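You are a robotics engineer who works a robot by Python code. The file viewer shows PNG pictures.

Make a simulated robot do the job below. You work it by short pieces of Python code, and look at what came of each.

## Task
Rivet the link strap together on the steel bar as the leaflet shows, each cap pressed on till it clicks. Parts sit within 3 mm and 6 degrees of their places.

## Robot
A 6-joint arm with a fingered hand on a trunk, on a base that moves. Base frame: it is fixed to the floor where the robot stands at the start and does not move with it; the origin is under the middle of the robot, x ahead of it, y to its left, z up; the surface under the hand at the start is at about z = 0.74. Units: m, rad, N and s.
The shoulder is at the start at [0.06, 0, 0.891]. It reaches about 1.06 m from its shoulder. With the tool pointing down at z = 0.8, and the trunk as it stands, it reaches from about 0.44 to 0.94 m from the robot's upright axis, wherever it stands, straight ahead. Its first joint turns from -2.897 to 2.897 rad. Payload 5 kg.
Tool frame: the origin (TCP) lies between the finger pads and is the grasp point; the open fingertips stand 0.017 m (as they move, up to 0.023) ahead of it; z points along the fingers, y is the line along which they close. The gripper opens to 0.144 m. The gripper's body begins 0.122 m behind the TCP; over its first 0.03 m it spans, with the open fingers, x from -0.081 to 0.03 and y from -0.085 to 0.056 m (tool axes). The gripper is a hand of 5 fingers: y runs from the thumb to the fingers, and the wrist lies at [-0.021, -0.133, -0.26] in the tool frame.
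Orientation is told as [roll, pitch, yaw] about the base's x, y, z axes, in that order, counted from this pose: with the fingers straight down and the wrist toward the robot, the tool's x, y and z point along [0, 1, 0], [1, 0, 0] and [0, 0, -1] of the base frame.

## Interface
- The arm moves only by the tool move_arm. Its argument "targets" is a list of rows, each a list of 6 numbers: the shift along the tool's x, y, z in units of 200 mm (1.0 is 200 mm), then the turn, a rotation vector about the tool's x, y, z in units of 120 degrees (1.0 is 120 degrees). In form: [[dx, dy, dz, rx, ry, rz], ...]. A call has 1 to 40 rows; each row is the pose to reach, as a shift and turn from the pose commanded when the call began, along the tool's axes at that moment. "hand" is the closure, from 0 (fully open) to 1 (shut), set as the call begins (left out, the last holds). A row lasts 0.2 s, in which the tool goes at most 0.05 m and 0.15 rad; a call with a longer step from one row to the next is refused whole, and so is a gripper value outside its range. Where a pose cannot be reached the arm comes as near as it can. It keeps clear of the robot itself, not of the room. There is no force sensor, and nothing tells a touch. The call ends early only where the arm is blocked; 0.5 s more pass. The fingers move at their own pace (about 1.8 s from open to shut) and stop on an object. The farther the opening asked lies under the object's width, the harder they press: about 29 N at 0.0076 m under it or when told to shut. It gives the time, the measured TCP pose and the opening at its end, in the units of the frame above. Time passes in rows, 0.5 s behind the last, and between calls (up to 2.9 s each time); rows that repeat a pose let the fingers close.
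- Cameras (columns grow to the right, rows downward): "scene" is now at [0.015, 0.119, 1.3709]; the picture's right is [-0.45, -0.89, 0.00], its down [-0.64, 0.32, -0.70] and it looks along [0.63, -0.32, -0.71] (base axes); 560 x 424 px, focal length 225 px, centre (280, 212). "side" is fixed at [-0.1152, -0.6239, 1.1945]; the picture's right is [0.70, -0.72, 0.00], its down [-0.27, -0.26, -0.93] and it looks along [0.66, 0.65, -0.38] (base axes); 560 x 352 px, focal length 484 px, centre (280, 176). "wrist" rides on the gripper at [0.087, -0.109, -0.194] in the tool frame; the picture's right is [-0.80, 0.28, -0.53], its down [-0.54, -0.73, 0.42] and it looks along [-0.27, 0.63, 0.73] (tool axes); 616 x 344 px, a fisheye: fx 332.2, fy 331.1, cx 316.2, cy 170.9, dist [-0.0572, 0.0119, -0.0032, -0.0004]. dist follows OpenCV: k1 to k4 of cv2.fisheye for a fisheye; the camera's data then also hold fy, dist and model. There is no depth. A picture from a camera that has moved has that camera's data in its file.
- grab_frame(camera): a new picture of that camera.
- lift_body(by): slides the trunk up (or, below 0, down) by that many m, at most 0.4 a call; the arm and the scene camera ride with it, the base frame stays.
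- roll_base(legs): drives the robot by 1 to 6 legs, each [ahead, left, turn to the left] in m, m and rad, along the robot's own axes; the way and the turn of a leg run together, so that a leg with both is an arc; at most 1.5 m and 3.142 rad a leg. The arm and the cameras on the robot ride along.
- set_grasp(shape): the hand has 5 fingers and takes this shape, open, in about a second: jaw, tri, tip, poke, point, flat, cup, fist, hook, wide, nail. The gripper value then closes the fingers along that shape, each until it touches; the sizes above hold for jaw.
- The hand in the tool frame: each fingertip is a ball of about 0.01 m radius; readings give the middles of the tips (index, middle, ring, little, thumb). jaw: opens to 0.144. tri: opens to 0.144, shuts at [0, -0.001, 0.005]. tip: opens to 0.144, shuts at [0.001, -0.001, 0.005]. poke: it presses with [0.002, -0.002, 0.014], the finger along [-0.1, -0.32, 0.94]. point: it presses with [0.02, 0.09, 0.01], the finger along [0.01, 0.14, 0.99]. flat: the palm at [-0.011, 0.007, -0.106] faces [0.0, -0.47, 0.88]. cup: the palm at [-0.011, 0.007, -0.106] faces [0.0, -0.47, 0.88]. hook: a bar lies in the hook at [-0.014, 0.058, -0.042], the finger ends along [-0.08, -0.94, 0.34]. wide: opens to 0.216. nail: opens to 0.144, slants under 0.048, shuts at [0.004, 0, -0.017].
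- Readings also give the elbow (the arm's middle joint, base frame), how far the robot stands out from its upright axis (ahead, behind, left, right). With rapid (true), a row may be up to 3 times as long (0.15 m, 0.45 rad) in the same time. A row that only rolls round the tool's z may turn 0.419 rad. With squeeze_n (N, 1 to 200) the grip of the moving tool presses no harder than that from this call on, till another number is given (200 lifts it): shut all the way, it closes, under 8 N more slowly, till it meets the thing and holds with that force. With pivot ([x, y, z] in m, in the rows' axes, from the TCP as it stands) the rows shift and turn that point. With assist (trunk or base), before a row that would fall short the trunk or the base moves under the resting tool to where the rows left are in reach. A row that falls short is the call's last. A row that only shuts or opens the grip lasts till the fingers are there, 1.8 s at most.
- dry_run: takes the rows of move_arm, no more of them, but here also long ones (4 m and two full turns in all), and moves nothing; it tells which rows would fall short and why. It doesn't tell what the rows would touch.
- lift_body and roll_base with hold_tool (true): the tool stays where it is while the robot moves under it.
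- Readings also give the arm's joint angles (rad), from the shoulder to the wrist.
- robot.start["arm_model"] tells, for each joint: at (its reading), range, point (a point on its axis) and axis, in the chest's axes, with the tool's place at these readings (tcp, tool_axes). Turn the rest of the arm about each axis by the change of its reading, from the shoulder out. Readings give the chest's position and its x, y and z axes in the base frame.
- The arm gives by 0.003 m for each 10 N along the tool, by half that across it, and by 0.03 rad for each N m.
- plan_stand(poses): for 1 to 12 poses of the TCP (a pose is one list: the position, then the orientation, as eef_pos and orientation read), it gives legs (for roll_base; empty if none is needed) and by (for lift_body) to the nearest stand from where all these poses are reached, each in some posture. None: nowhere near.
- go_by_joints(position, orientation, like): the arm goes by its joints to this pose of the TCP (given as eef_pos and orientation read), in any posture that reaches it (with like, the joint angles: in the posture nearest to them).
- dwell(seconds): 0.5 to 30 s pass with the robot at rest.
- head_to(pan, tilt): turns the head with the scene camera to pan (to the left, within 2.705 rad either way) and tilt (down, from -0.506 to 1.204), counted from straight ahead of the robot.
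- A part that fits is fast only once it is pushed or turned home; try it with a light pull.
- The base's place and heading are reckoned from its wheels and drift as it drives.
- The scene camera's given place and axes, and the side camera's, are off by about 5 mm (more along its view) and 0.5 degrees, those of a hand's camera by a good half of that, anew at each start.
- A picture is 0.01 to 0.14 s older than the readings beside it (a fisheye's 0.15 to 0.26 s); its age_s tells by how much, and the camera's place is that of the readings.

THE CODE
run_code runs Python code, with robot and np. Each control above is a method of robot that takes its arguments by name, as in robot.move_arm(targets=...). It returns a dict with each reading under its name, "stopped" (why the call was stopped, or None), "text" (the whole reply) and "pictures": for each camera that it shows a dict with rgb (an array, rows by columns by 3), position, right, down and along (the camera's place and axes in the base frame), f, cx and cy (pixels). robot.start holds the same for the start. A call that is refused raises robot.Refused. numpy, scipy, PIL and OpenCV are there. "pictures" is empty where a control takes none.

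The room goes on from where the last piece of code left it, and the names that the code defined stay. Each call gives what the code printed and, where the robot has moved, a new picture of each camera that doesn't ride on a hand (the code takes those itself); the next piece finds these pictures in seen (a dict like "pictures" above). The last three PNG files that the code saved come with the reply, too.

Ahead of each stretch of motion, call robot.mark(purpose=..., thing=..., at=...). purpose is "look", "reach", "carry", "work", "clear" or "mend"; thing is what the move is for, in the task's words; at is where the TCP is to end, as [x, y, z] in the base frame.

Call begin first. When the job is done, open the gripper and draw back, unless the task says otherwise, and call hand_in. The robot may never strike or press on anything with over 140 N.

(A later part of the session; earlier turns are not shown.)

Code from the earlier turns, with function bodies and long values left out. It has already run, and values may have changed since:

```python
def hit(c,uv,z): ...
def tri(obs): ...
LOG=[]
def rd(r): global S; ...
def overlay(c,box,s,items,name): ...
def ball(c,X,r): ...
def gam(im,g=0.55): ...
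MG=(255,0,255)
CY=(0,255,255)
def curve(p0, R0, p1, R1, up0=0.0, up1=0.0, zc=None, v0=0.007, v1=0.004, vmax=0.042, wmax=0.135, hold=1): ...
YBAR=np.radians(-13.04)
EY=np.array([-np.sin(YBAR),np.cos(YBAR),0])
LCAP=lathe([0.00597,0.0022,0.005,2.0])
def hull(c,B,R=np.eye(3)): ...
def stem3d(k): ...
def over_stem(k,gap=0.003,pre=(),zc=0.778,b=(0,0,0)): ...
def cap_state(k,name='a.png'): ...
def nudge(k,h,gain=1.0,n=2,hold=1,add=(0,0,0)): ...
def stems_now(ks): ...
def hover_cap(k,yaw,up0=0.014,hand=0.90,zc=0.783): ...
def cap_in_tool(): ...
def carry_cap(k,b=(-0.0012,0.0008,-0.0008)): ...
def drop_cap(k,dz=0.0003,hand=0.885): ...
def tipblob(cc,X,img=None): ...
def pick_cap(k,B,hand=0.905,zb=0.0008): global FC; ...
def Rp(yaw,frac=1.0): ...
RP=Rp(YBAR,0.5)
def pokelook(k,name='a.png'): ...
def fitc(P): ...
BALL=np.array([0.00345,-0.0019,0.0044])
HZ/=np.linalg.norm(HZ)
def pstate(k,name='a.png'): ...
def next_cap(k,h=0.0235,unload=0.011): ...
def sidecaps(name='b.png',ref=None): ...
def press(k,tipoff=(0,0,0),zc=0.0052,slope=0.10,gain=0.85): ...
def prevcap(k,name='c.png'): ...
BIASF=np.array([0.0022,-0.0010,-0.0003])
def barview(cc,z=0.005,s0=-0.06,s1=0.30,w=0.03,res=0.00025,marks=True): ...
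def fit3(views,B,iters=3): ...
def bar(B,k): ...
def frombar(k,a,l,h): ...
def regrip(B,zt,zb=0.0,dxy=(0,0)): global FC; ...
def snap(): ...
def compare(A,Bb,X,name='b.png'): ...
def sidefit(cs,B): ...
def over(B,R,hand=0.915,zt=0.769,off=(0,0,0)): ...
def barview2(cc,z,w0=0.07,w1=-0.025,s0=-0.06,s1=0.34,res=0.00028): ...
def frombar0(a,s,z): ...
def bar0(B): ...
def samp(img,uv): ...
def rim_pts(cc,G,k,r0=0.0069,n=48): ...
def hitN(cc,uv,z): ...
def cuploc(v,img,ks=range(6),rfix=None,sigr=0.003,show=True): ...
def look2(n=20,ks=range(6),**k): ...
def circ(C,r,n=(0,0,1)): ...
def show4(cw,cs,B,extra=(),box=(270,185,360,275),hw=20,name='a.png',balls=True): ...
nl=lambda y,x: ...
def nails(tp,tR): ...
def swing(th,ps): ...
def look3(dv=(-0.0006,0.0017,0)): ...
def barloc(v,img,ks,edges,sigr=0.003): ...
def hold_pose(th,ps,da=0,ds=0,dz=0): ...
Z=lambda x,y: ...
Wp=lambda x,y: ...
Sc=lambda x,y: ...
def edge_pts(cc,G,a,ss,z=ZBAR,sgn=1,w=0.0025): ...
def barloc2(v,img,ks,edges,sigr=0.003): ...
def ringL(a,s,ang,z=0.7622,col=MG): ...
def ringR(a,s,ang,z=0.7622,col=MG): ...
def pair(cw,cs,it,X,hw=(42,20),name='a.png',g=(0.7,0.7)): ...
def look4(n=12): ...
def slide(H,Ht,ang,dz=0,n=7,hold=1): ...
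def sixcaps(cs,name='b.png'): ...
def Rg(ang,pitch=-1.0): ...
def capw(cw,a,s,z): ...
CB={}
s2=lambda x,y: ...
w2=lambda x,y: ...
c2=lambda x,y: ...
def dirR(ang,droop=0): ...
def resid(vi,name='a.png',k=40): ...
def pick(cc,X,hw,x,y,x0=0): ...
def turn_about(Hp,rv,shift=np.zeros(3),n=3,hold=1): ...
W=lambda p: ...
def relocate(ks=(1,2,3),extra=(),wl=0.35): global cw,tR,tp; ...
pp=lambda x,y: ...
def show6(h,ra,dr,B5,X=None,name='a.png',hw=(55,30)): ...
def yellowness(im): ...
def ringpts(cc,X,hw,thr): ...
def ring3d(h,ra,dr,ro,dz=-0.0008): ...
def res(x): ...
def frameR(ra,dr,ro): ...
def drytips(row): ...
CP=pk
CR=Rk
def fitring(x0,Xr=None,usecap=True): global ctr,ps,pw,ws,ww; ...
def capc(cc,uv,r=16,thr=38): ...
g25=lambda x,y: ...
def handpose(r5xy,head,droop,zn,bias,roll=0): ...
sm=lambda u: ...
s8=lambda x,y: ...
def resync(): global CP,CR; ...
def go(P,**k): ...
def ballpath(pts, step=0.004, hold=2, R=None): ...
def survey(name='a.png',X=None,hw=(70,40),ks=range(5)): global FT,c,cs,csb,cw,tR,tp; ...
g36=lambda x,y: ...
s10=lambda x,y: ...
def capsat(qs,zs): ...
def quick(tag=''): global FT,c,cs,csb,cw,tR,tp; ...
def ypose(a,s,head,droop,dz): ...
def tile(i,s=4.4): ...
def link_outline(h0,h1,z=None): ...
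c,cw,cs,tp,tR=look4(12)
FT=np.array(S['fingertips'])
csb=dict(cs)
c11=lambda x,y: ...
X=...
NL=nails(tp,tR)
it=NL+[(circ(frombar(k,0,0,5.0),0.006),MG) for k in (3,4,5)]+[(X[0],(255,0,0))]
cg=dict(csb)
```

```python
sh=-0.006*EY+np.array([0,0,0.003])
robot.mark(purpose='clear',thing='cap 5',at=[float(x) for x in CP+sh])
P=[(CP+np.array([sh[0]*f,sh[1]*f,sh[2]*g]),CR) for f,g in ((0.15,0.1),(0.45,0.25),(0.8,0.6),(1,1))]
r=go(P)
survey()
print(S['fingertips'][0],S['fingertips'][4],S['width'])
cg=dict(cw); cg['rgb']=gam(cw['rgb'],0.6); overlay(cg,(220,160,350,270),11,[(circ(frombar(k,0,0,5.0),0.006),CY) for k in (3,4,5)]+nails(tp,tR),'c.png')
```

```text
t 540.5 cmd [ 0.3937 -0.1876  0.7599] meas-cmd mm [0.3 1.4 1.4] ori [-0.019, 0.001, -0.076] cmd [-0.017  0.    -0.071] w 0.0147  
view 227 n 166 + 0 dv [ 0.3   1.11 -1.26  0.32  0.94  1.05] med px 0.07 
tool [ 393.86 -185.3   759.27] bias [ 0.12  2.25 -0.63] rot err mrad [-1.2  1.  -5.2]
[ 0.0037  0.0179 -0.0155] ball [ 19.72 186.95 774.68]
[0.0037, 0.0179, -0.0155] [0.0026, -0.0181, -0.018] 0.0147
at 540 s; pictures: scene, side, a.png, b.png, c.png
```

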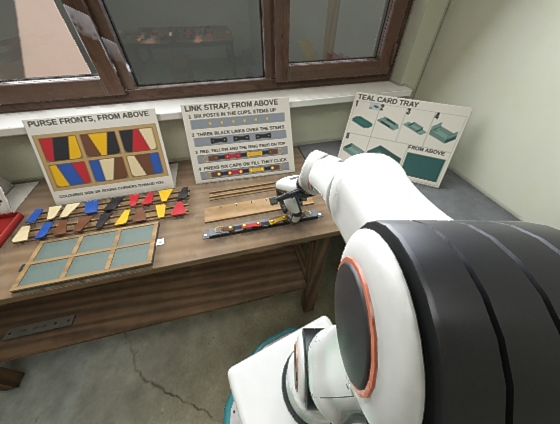

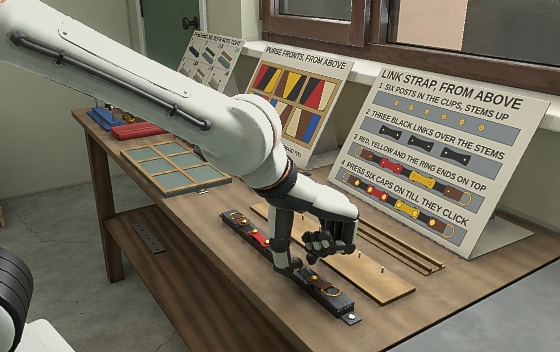

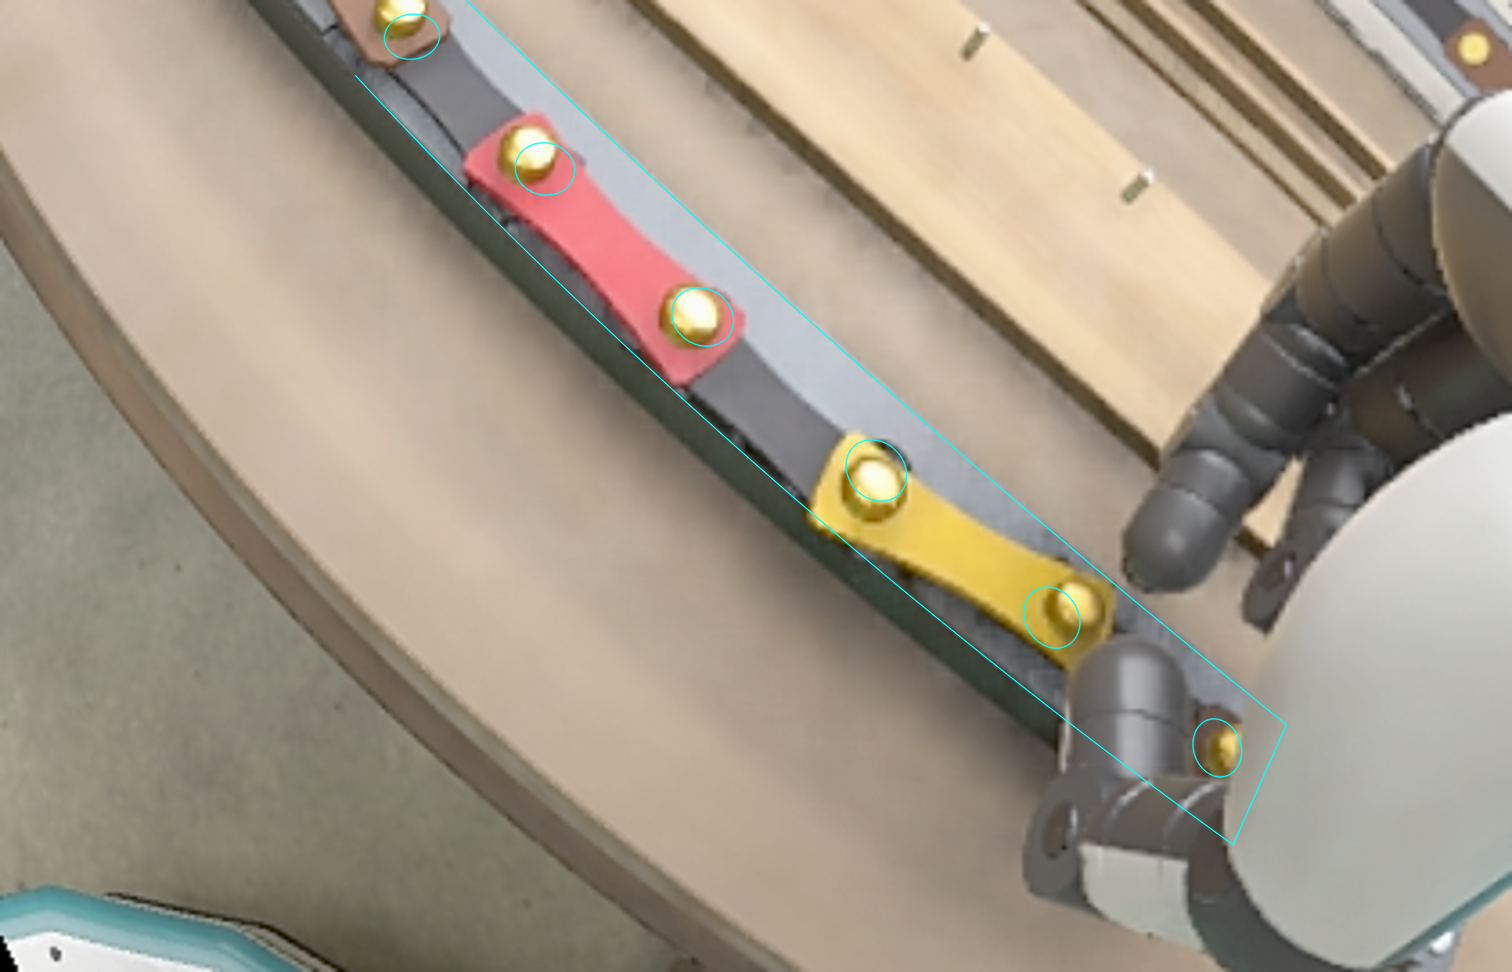

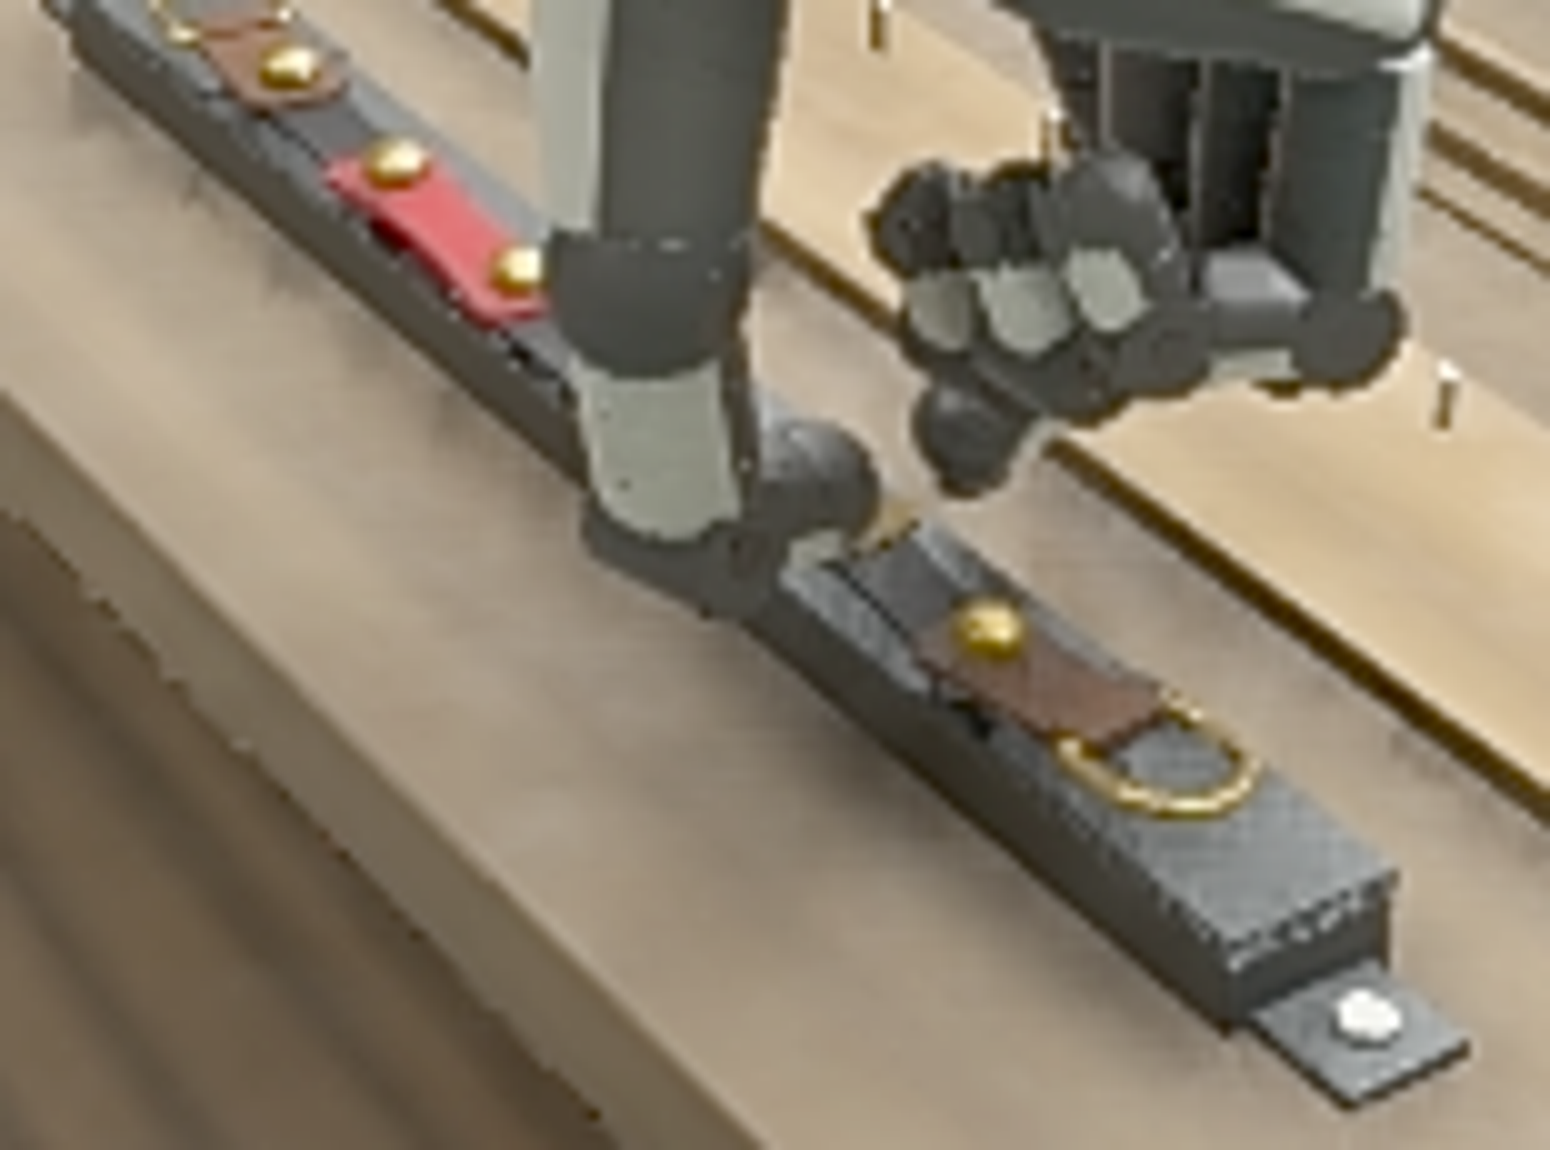

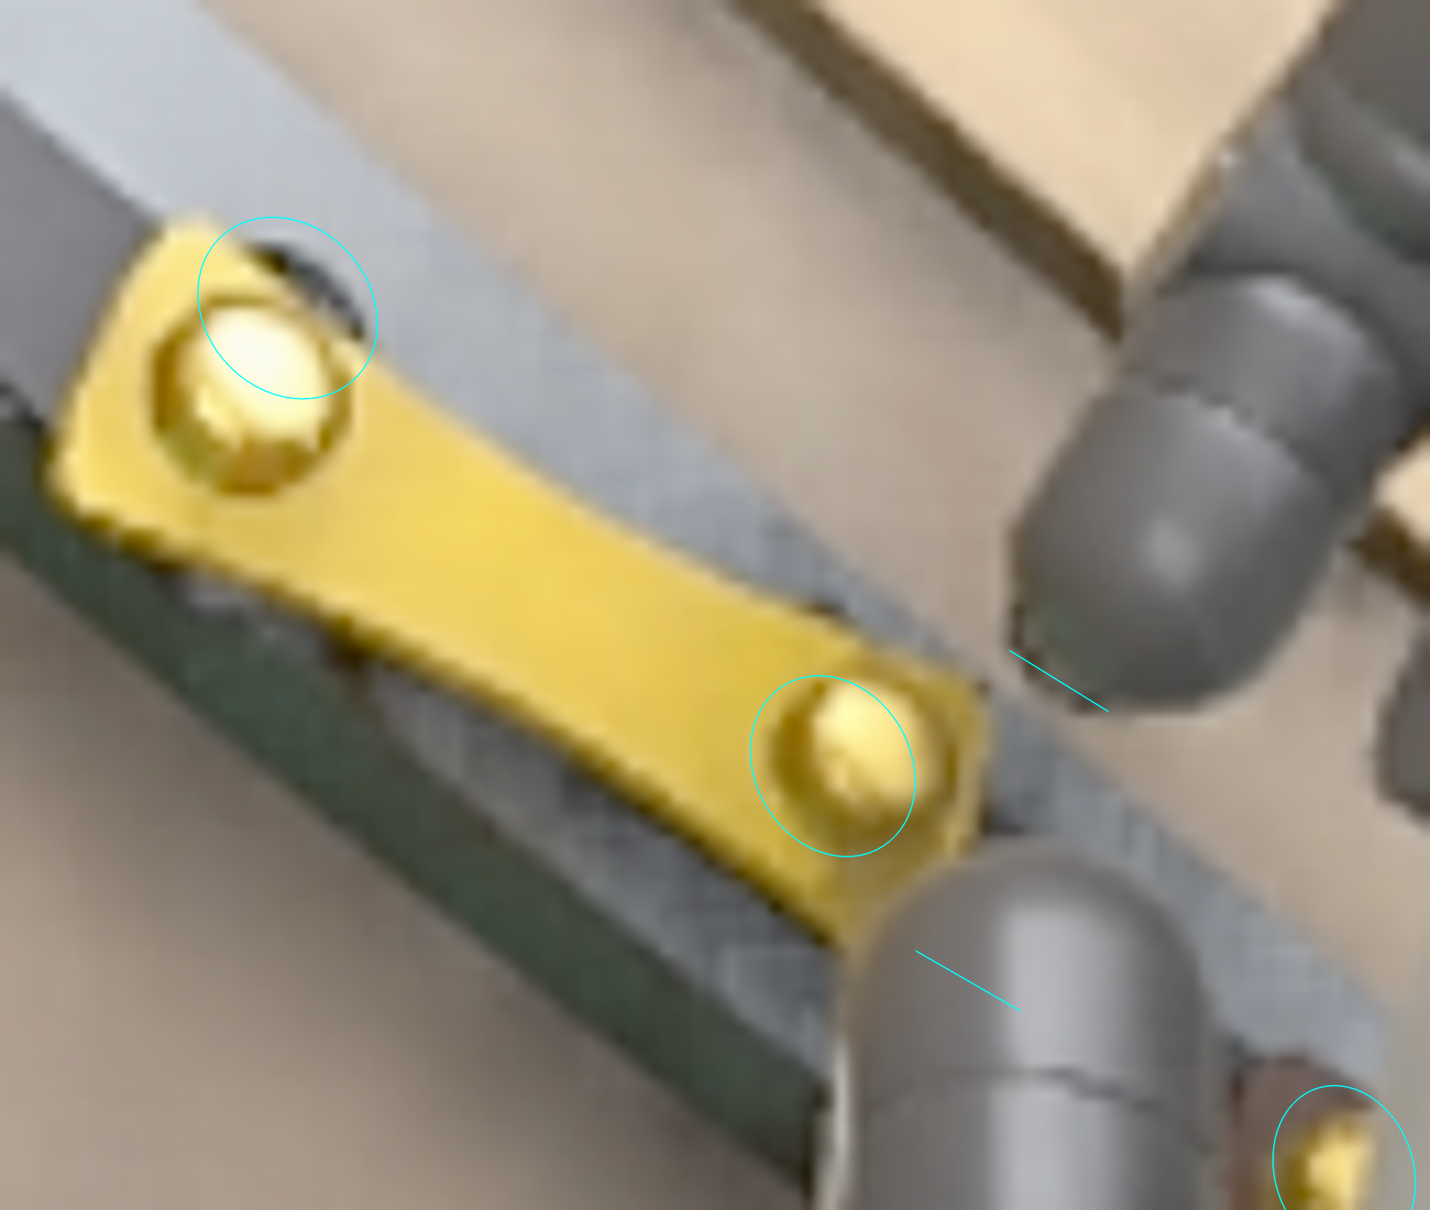

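```python
pk=[e for e in LOG if e.get('shape')=='poke' and 'CP' in e]
for e in pk[-14:]: print(e['t'],bar0(e['CP']),e['orientation'],np.array(e['fingertips'][0])*1000,e['width'])
print(BALL,BIASF,HZ); print(RP)
R1=Rg(0,0); T=frombar0(-20,223,0.800)
robot.mark(purpose='clear',thing='cap 5',at=[float(x) for x in T])
r=go(curve(CP,CR,T,R1,up0=0.012,up1=0,v0=0.005,v1=0.008,hold=0))
if r is not None:
    rd(robot.set_grasp(shape='poke'))
    survey()
    print(S['fingertips'],S['width'])
```

```text
264.5 [  0.73  92.89 764.87] [0.054, -0.174, -0.231] [ 4.3 -1.8  3.7] 0.0
266.4 [  0.7  138.54 784.87] [0.054, -0.162, -0.23] [ 4.2 -2.2  3.4] 0.0
268.3 [  0.85 138.63 764.87] [0.053, -0.178, -0.232] [ 4.1 -0.7  3.7] 0.0
270.4 [  0.71 184.39 784.37] [0.052, -0.164, -0.229] [3.2 0.1 3.7] 0.0
272.6 [ -0.06 183.11 764.87] [0.057, -0.179, -0.234] [3.2 0.1 3.7] 0.0
275.4 [ -0.1  228.67 784.17] [0.054, -0.164, -0.231] [ 4.4 -1.5  3.3] 0.0
276.6 [ -7.63 183.17 803.  ] [-0.002, -0.001, -0.23] [ 4.4 -1.5  3.3] 0.0
489.9 [-53.42 170.92 758.9 ] [-0.005, -0.003, -0.883] [3.7 0.6 4.4] 0.0
491.6 [-40.88 190.16 760.37] [-0.005, -0.003, -0.883] [2.6 1.3 5.3] 0.0
500.7 [-31.04 196.48 762.4 ] [-0.005, -0.003, -0.883] [ 3.5 -0.4  4.6] 0.0
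511.5 [-38.69 192.56 761.87] [-0.005, -0.003, -0.883] [3.7 0.7 4. ] 0.0
513.2 [-31.98 171.72 773.69] [-0.002, -0.001, -0.283] [3.7 0.7 4. ] 0.0
514.9 [-18.04 173.41 771.85] [0.0, 0.0, -0.283] [3.7 0.7 4. ] 0.0
517.1 [ -3.73 156.1  805.  ] [0.0, -0.029, -0.227] [3.7 0.7 4. ] 0.0
[ 0.00345 -0.0019   0.0044 ] [ 0.0022 -0.001  -0.0003] [ 0.99716675  0.07522281 -0.        ]
[[ 0.22127815  0.96028289  0.16997868]
 [ 0.9738844  -0.22668206  0.0128226 ]
 [ 0.05084444  0.16270222 -0.98536431]]
t 541.9 cmd [ 0.3652 -0.2088  0.8   ] meas-cmd mm [-1.3  1.9  0.1] ori [0.004, 0.002, -0.228] cmd [ 0.     0.    -0.228] w 0.0147  
view 228 n 165 + 0 dv [-0.17 -0.83 -0.84  0.34  2.04 -0.95] med px 0.16 
tool [ 363.61 -206.95  799.59] bias [-1.59  1.88 -0.41] rot err mrad [2.  4.9 1. ]
[0.0011 0.008  0.006 ] ball [-14.01 220.41 793.55]
[[0.0011, 0.008, 0.006], [-0.0135, -0.0053, -0.061], [-0.0348, -0.0101, -0.0732], [-0.0556, -0.0123, -0.0789], [0.0141, 0.0003, -0.0551]] 0.0
at 543 s; pictures: scene, side, a.png, b.png
```

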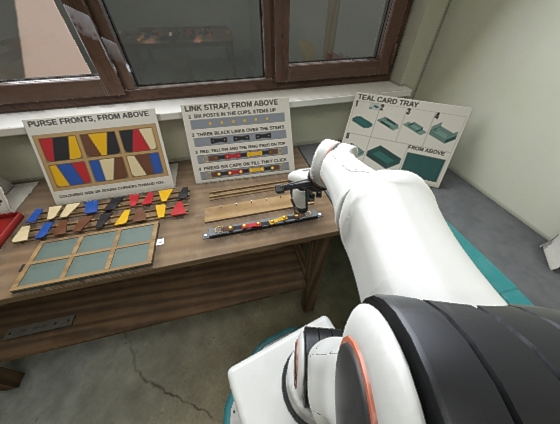

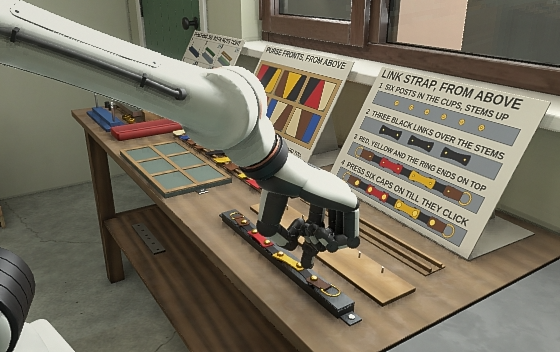

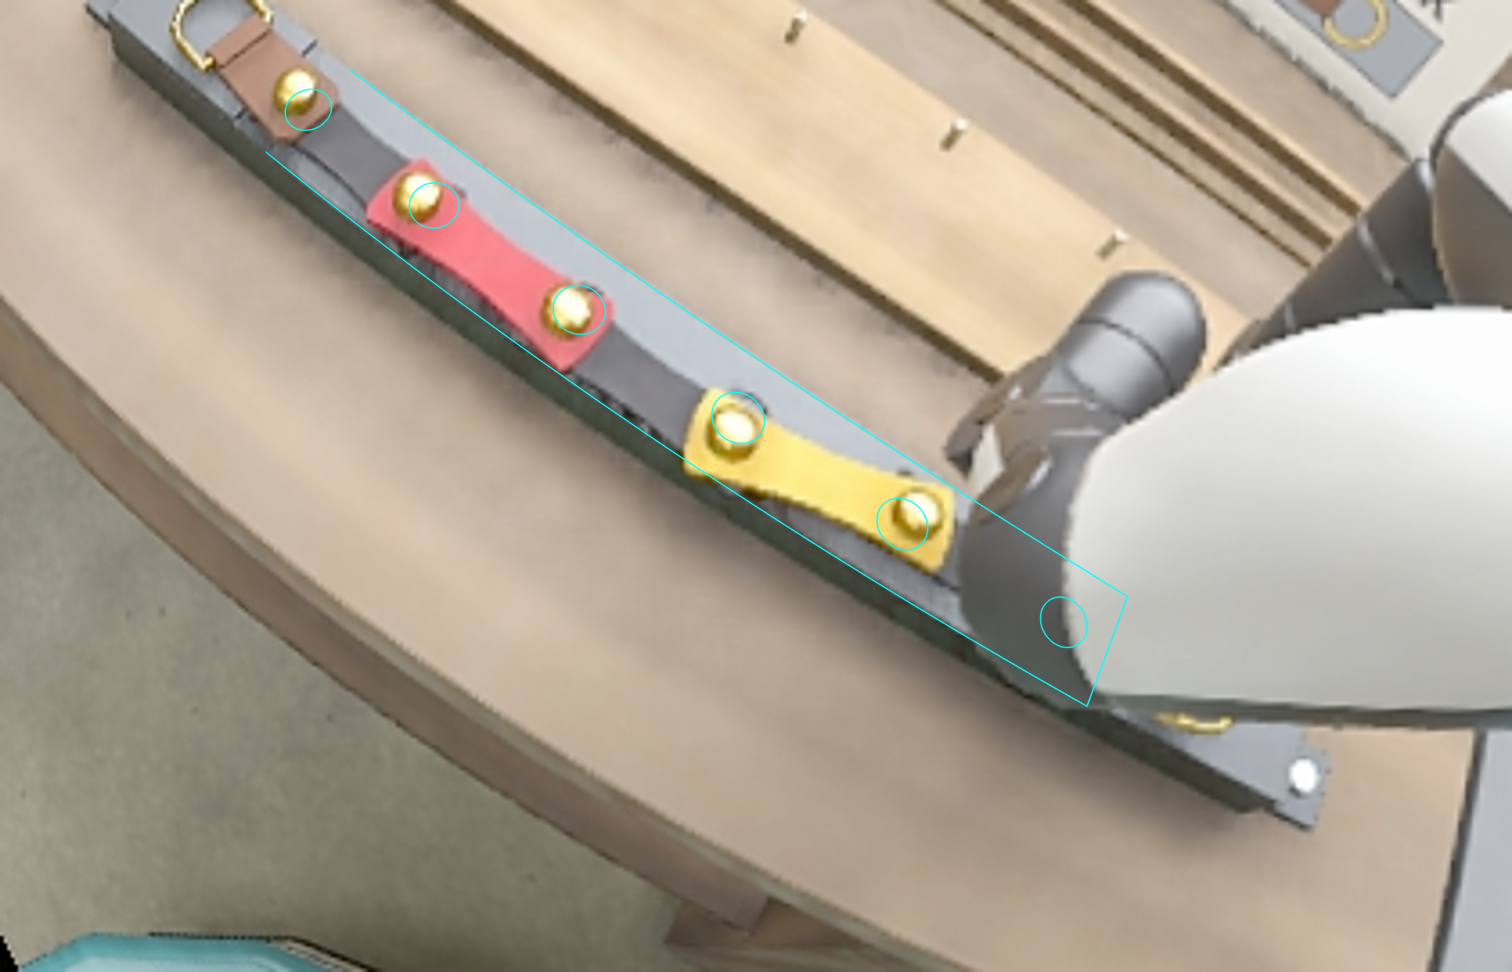

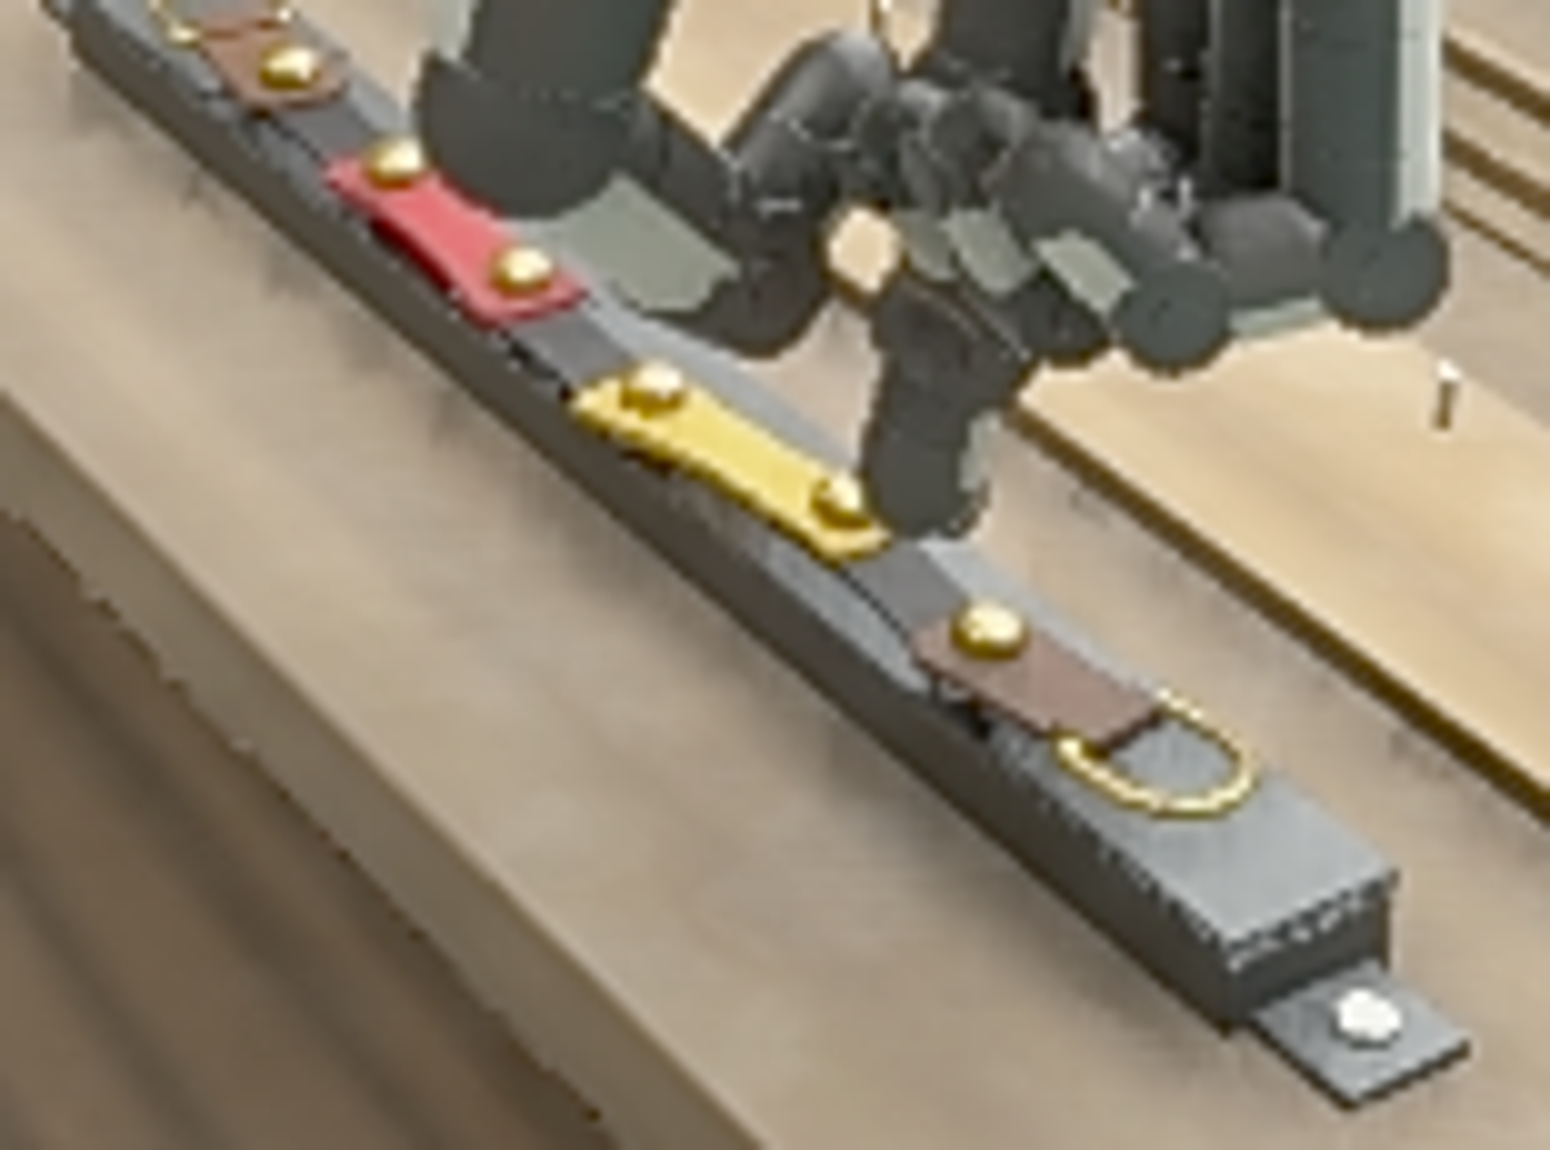

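```python
survey()
capsat([(296,91),(418,195),(567,310),(733,432),(917,513)],[0.7627]*5)
for k in range(5):
    B=fit3([(cw,1.0),(csb,1.0)],CB[k].copy()); print('fit3',k+1,bar0(B), 'side only',bar0(sidefit(csb,B.copy())))
for z in (0.7609,0.7627,0.7645):
    B=hit(csb,s10(990,630),z+0.002)-[0,0,0.002]; print('cap6',bar0(sidefit(csb,B)))
sixcaps(csb,'c.png')
```

```text
view 229 n 165 + 0 dv [-0.19 -0.86 -0.8   0.34  2.11 -0.85] med px 0.16 
tool [ 363.59 -206.98  799.63] bias [-1.61  1.86 -0.37] rot err mrad [2.  4.9 1.1]
[0.0011 0.008  0.006 ] ball [-14.02 220.44 793.59]
1 [ -3.57  -1.65 762.7 ] 40 0.23
2 [ -6.02  43.63 762.7 ] 36 0.25
3 [ -7.19  89.47 762.7 ] 40 0.37
4 [ -8.41 135.79 762.7 ] 38 0.32
5 [  0.3  180.46 762.7 ] 32 0.24
fit3 1 [ -2.35  -3.05 760.39] side only [ -2.47  -4.29 760.39]
fit3 2 [ -4.41  42.43 759.66] side only [ -4.15  41.1  759.66]
fit3 3 [ -6.96  89.29 762.07] side only [ -7.06  89.23 762.07]
fit3 4 [ -8.44 135.71 762.26] side only [ -9.43 135.52 762.26]
fit3 5 [  0.66 180.66 761.45] side only [ -0.22 180.33 761.45]
cap6 [ -2.6  222.67 760.9 ]
cap6 [ -4.29 224.8  762.7 ]
cap6 [ -5.81 226.87 764.5 ]
at 543 s; pictures: a.png, b.png, c.png
```

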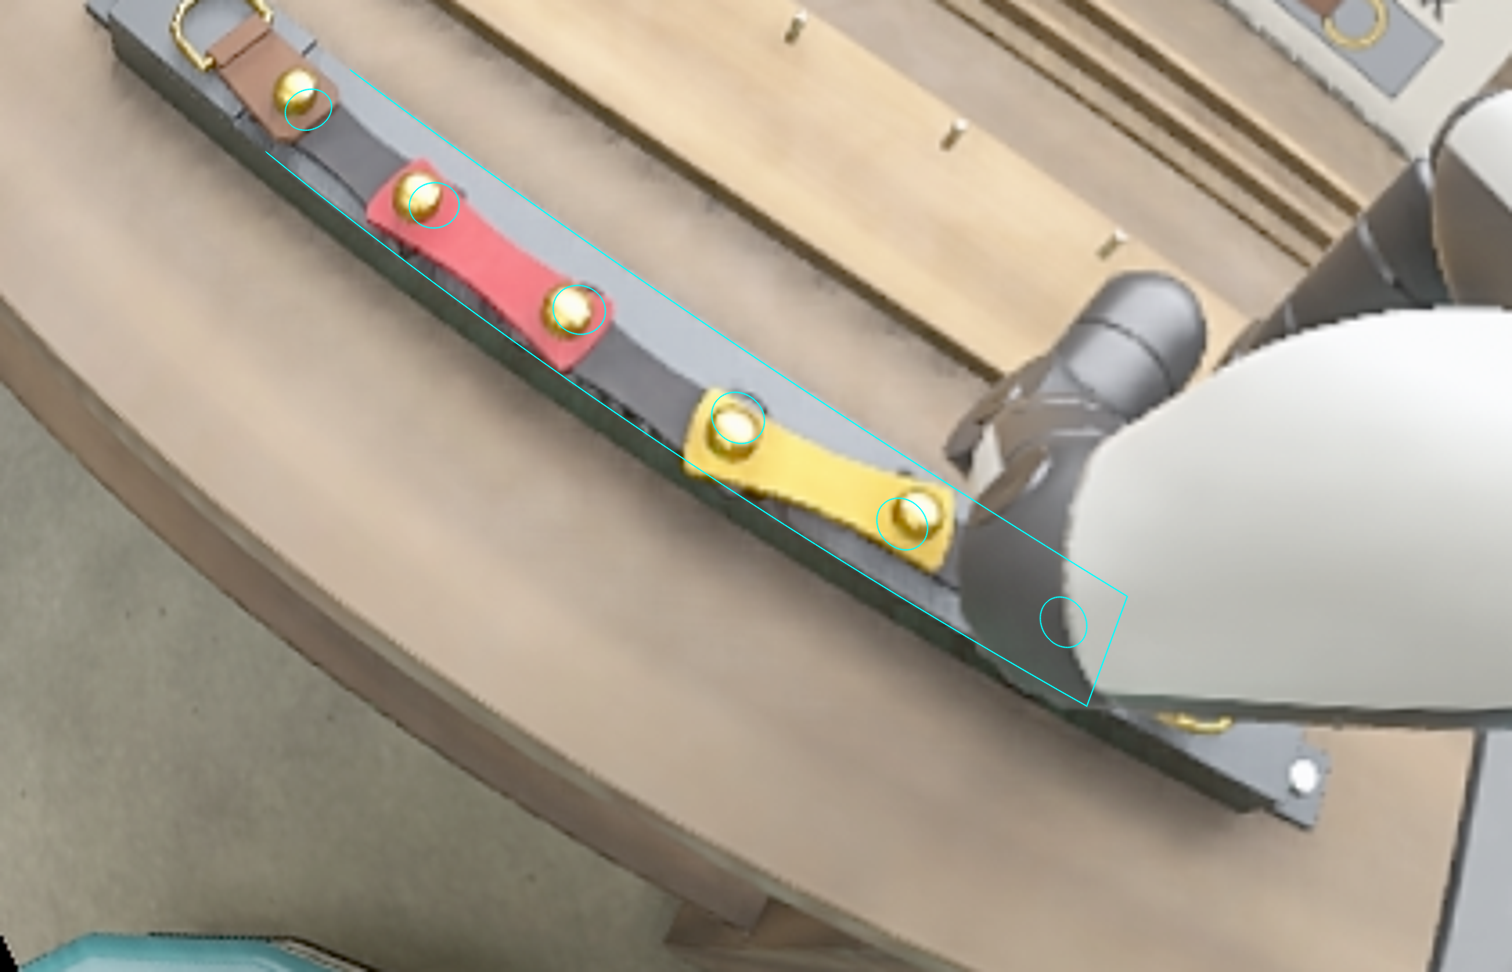

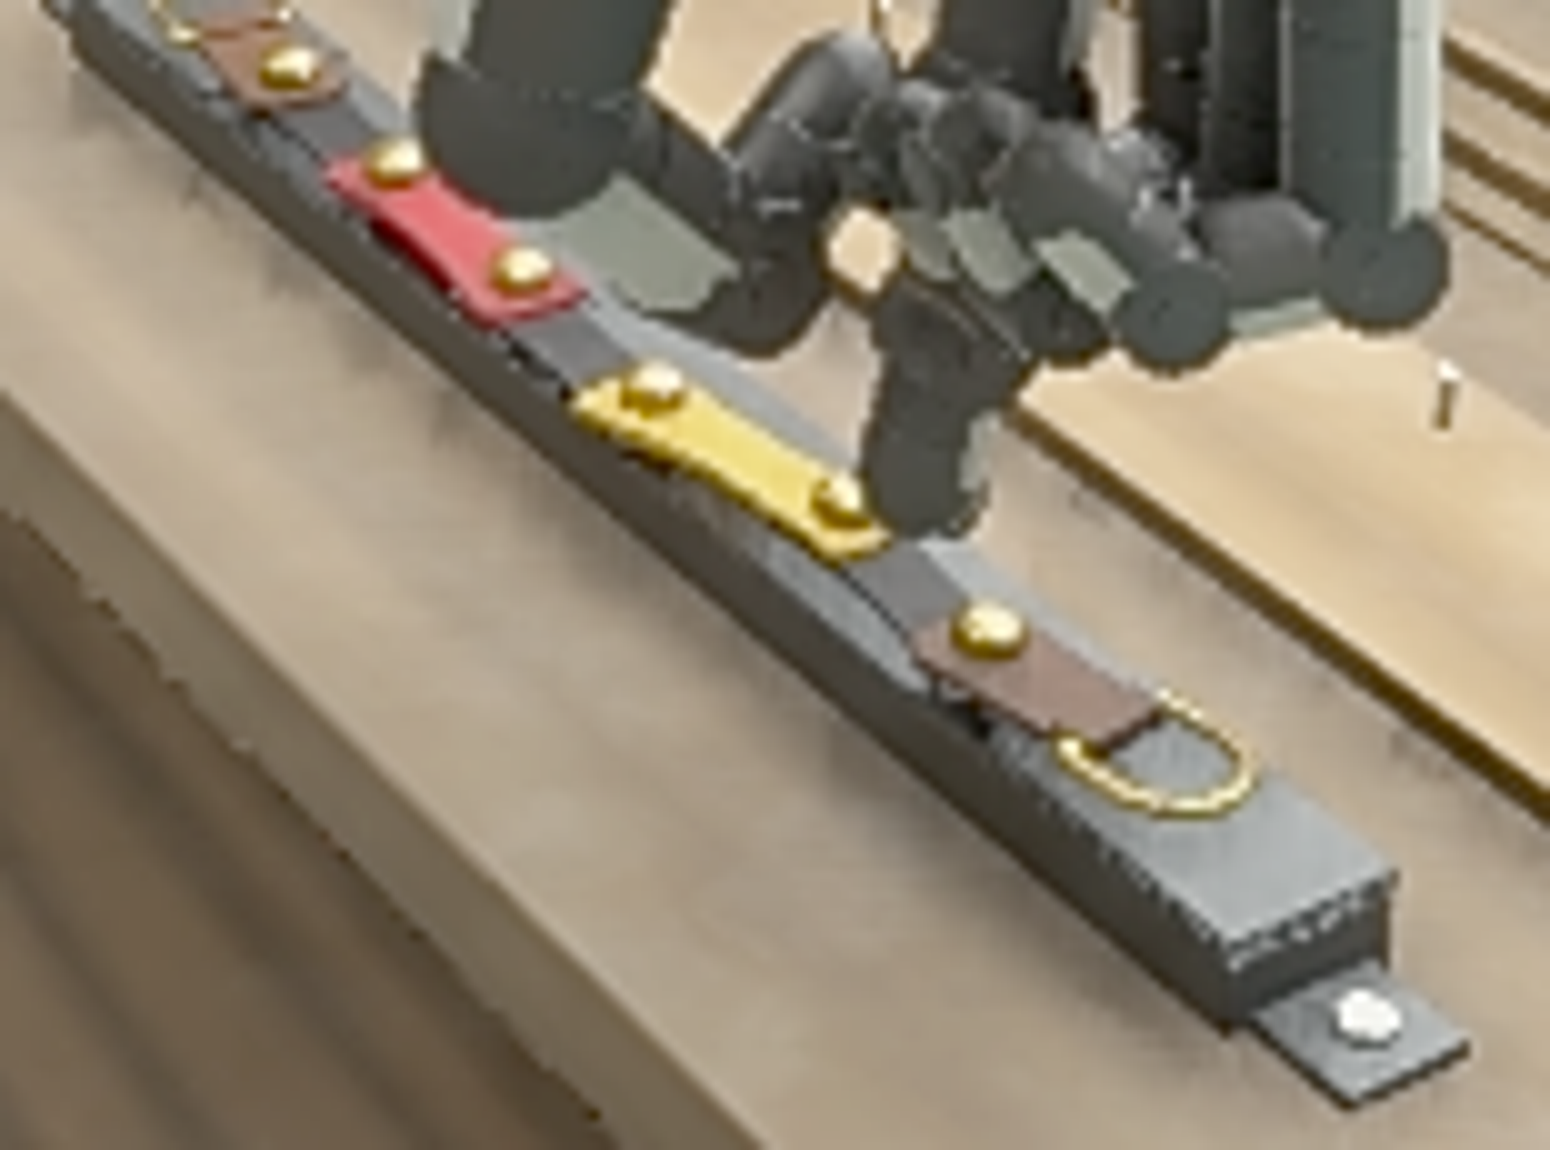

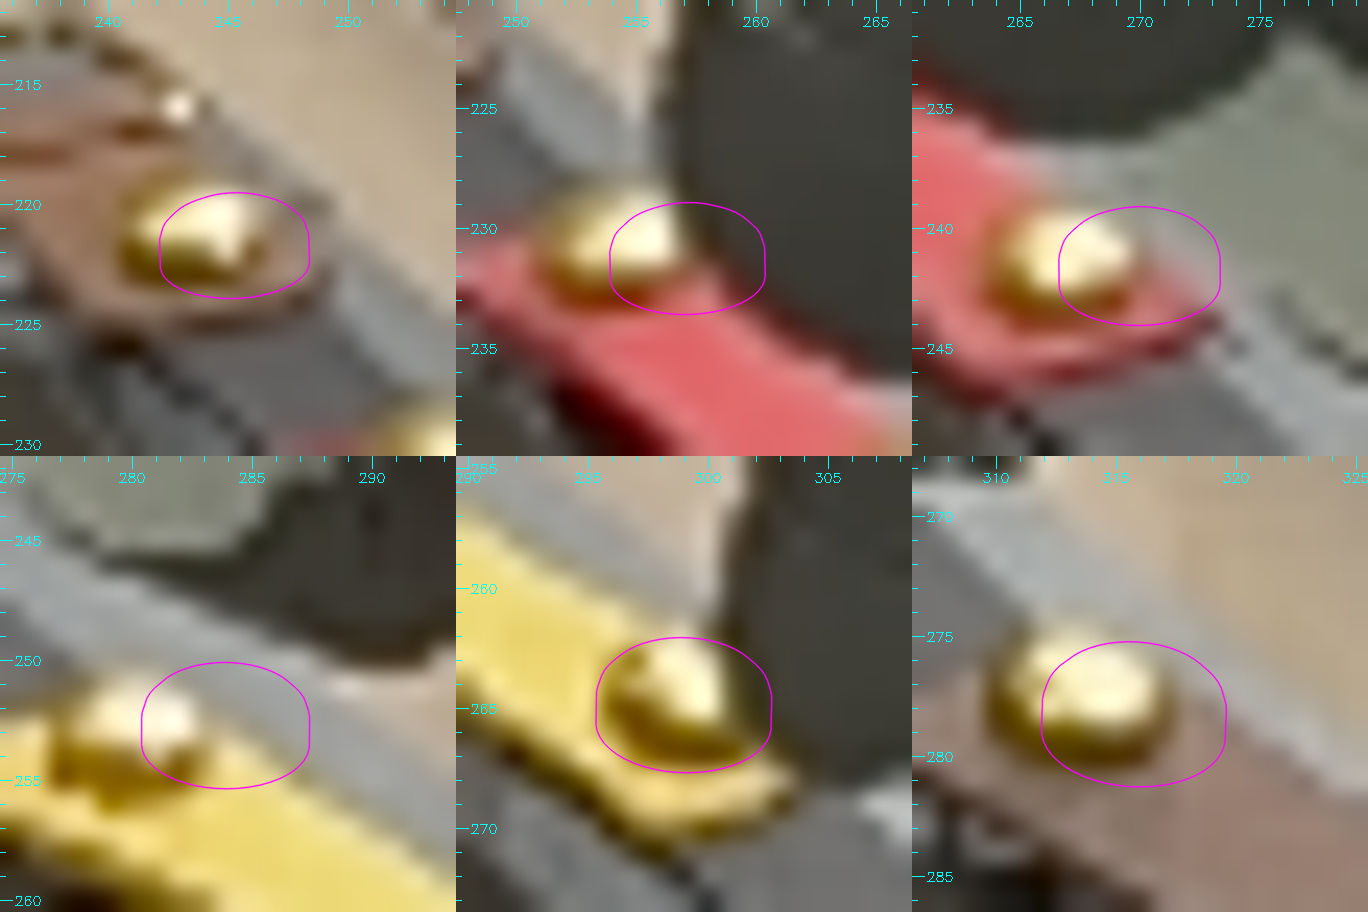

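```python
BO=np.array([0.0037,0.0,0.004]); R1=Rg(0,0)
T=frombar0(-26,224,0.7680)-R1@BO-(tp-CP)*[0.5,0.5,0]
robot.mark(purpose='mend',thing='ring end (post 6 into its cup)',at=[float(x) for x in T])
r=go(curve(CP,CR,T,R1,up0=0,up1=0.012,zc=T[2]+0.02,v0=0.006,v1=0.003,hold=1),hand=1.0,sq=200)
survey()
cg=dict(csb); cg['rgb']=gam(csb['rgb'],0.6); W=tp+tR@FT[0]
overlay(cg,(290,255,350,305),24,[(ball(csb,W,0.0091),(0,255,0)),(hull(csb,frombar(5,0,0,5.0)),MG)],'c.png')
```

```text
t 544.6 cmd [ 0.3591 -0.213   0.772 ] meas-cmd mm [-0.2  1.6 -0.2] ori [0.001, 0.003, -0.229] cmd [ 0.     0.    -0.228] w 0.0  
view 230 n 127 + 0 dv [-0.88 -0.5   2.12  1.43  0.23 -1.3 ] med px 0.18 
view 230 n 122 + 0 dv [-0.36 -0.02 -0.93  0.59  1.17 -0.17] med px 0.15 
tool [ 358.27 -211.8   772.25] bias [-0.84  1.19  0.25] rot err mrad [1.1 3.2 0.2]
[0.0029 0.0002 0.0047] ball [-25.9  224.55 767.56]
at 545 s; pictures: scene, side, a.png, b.png, c.png
```

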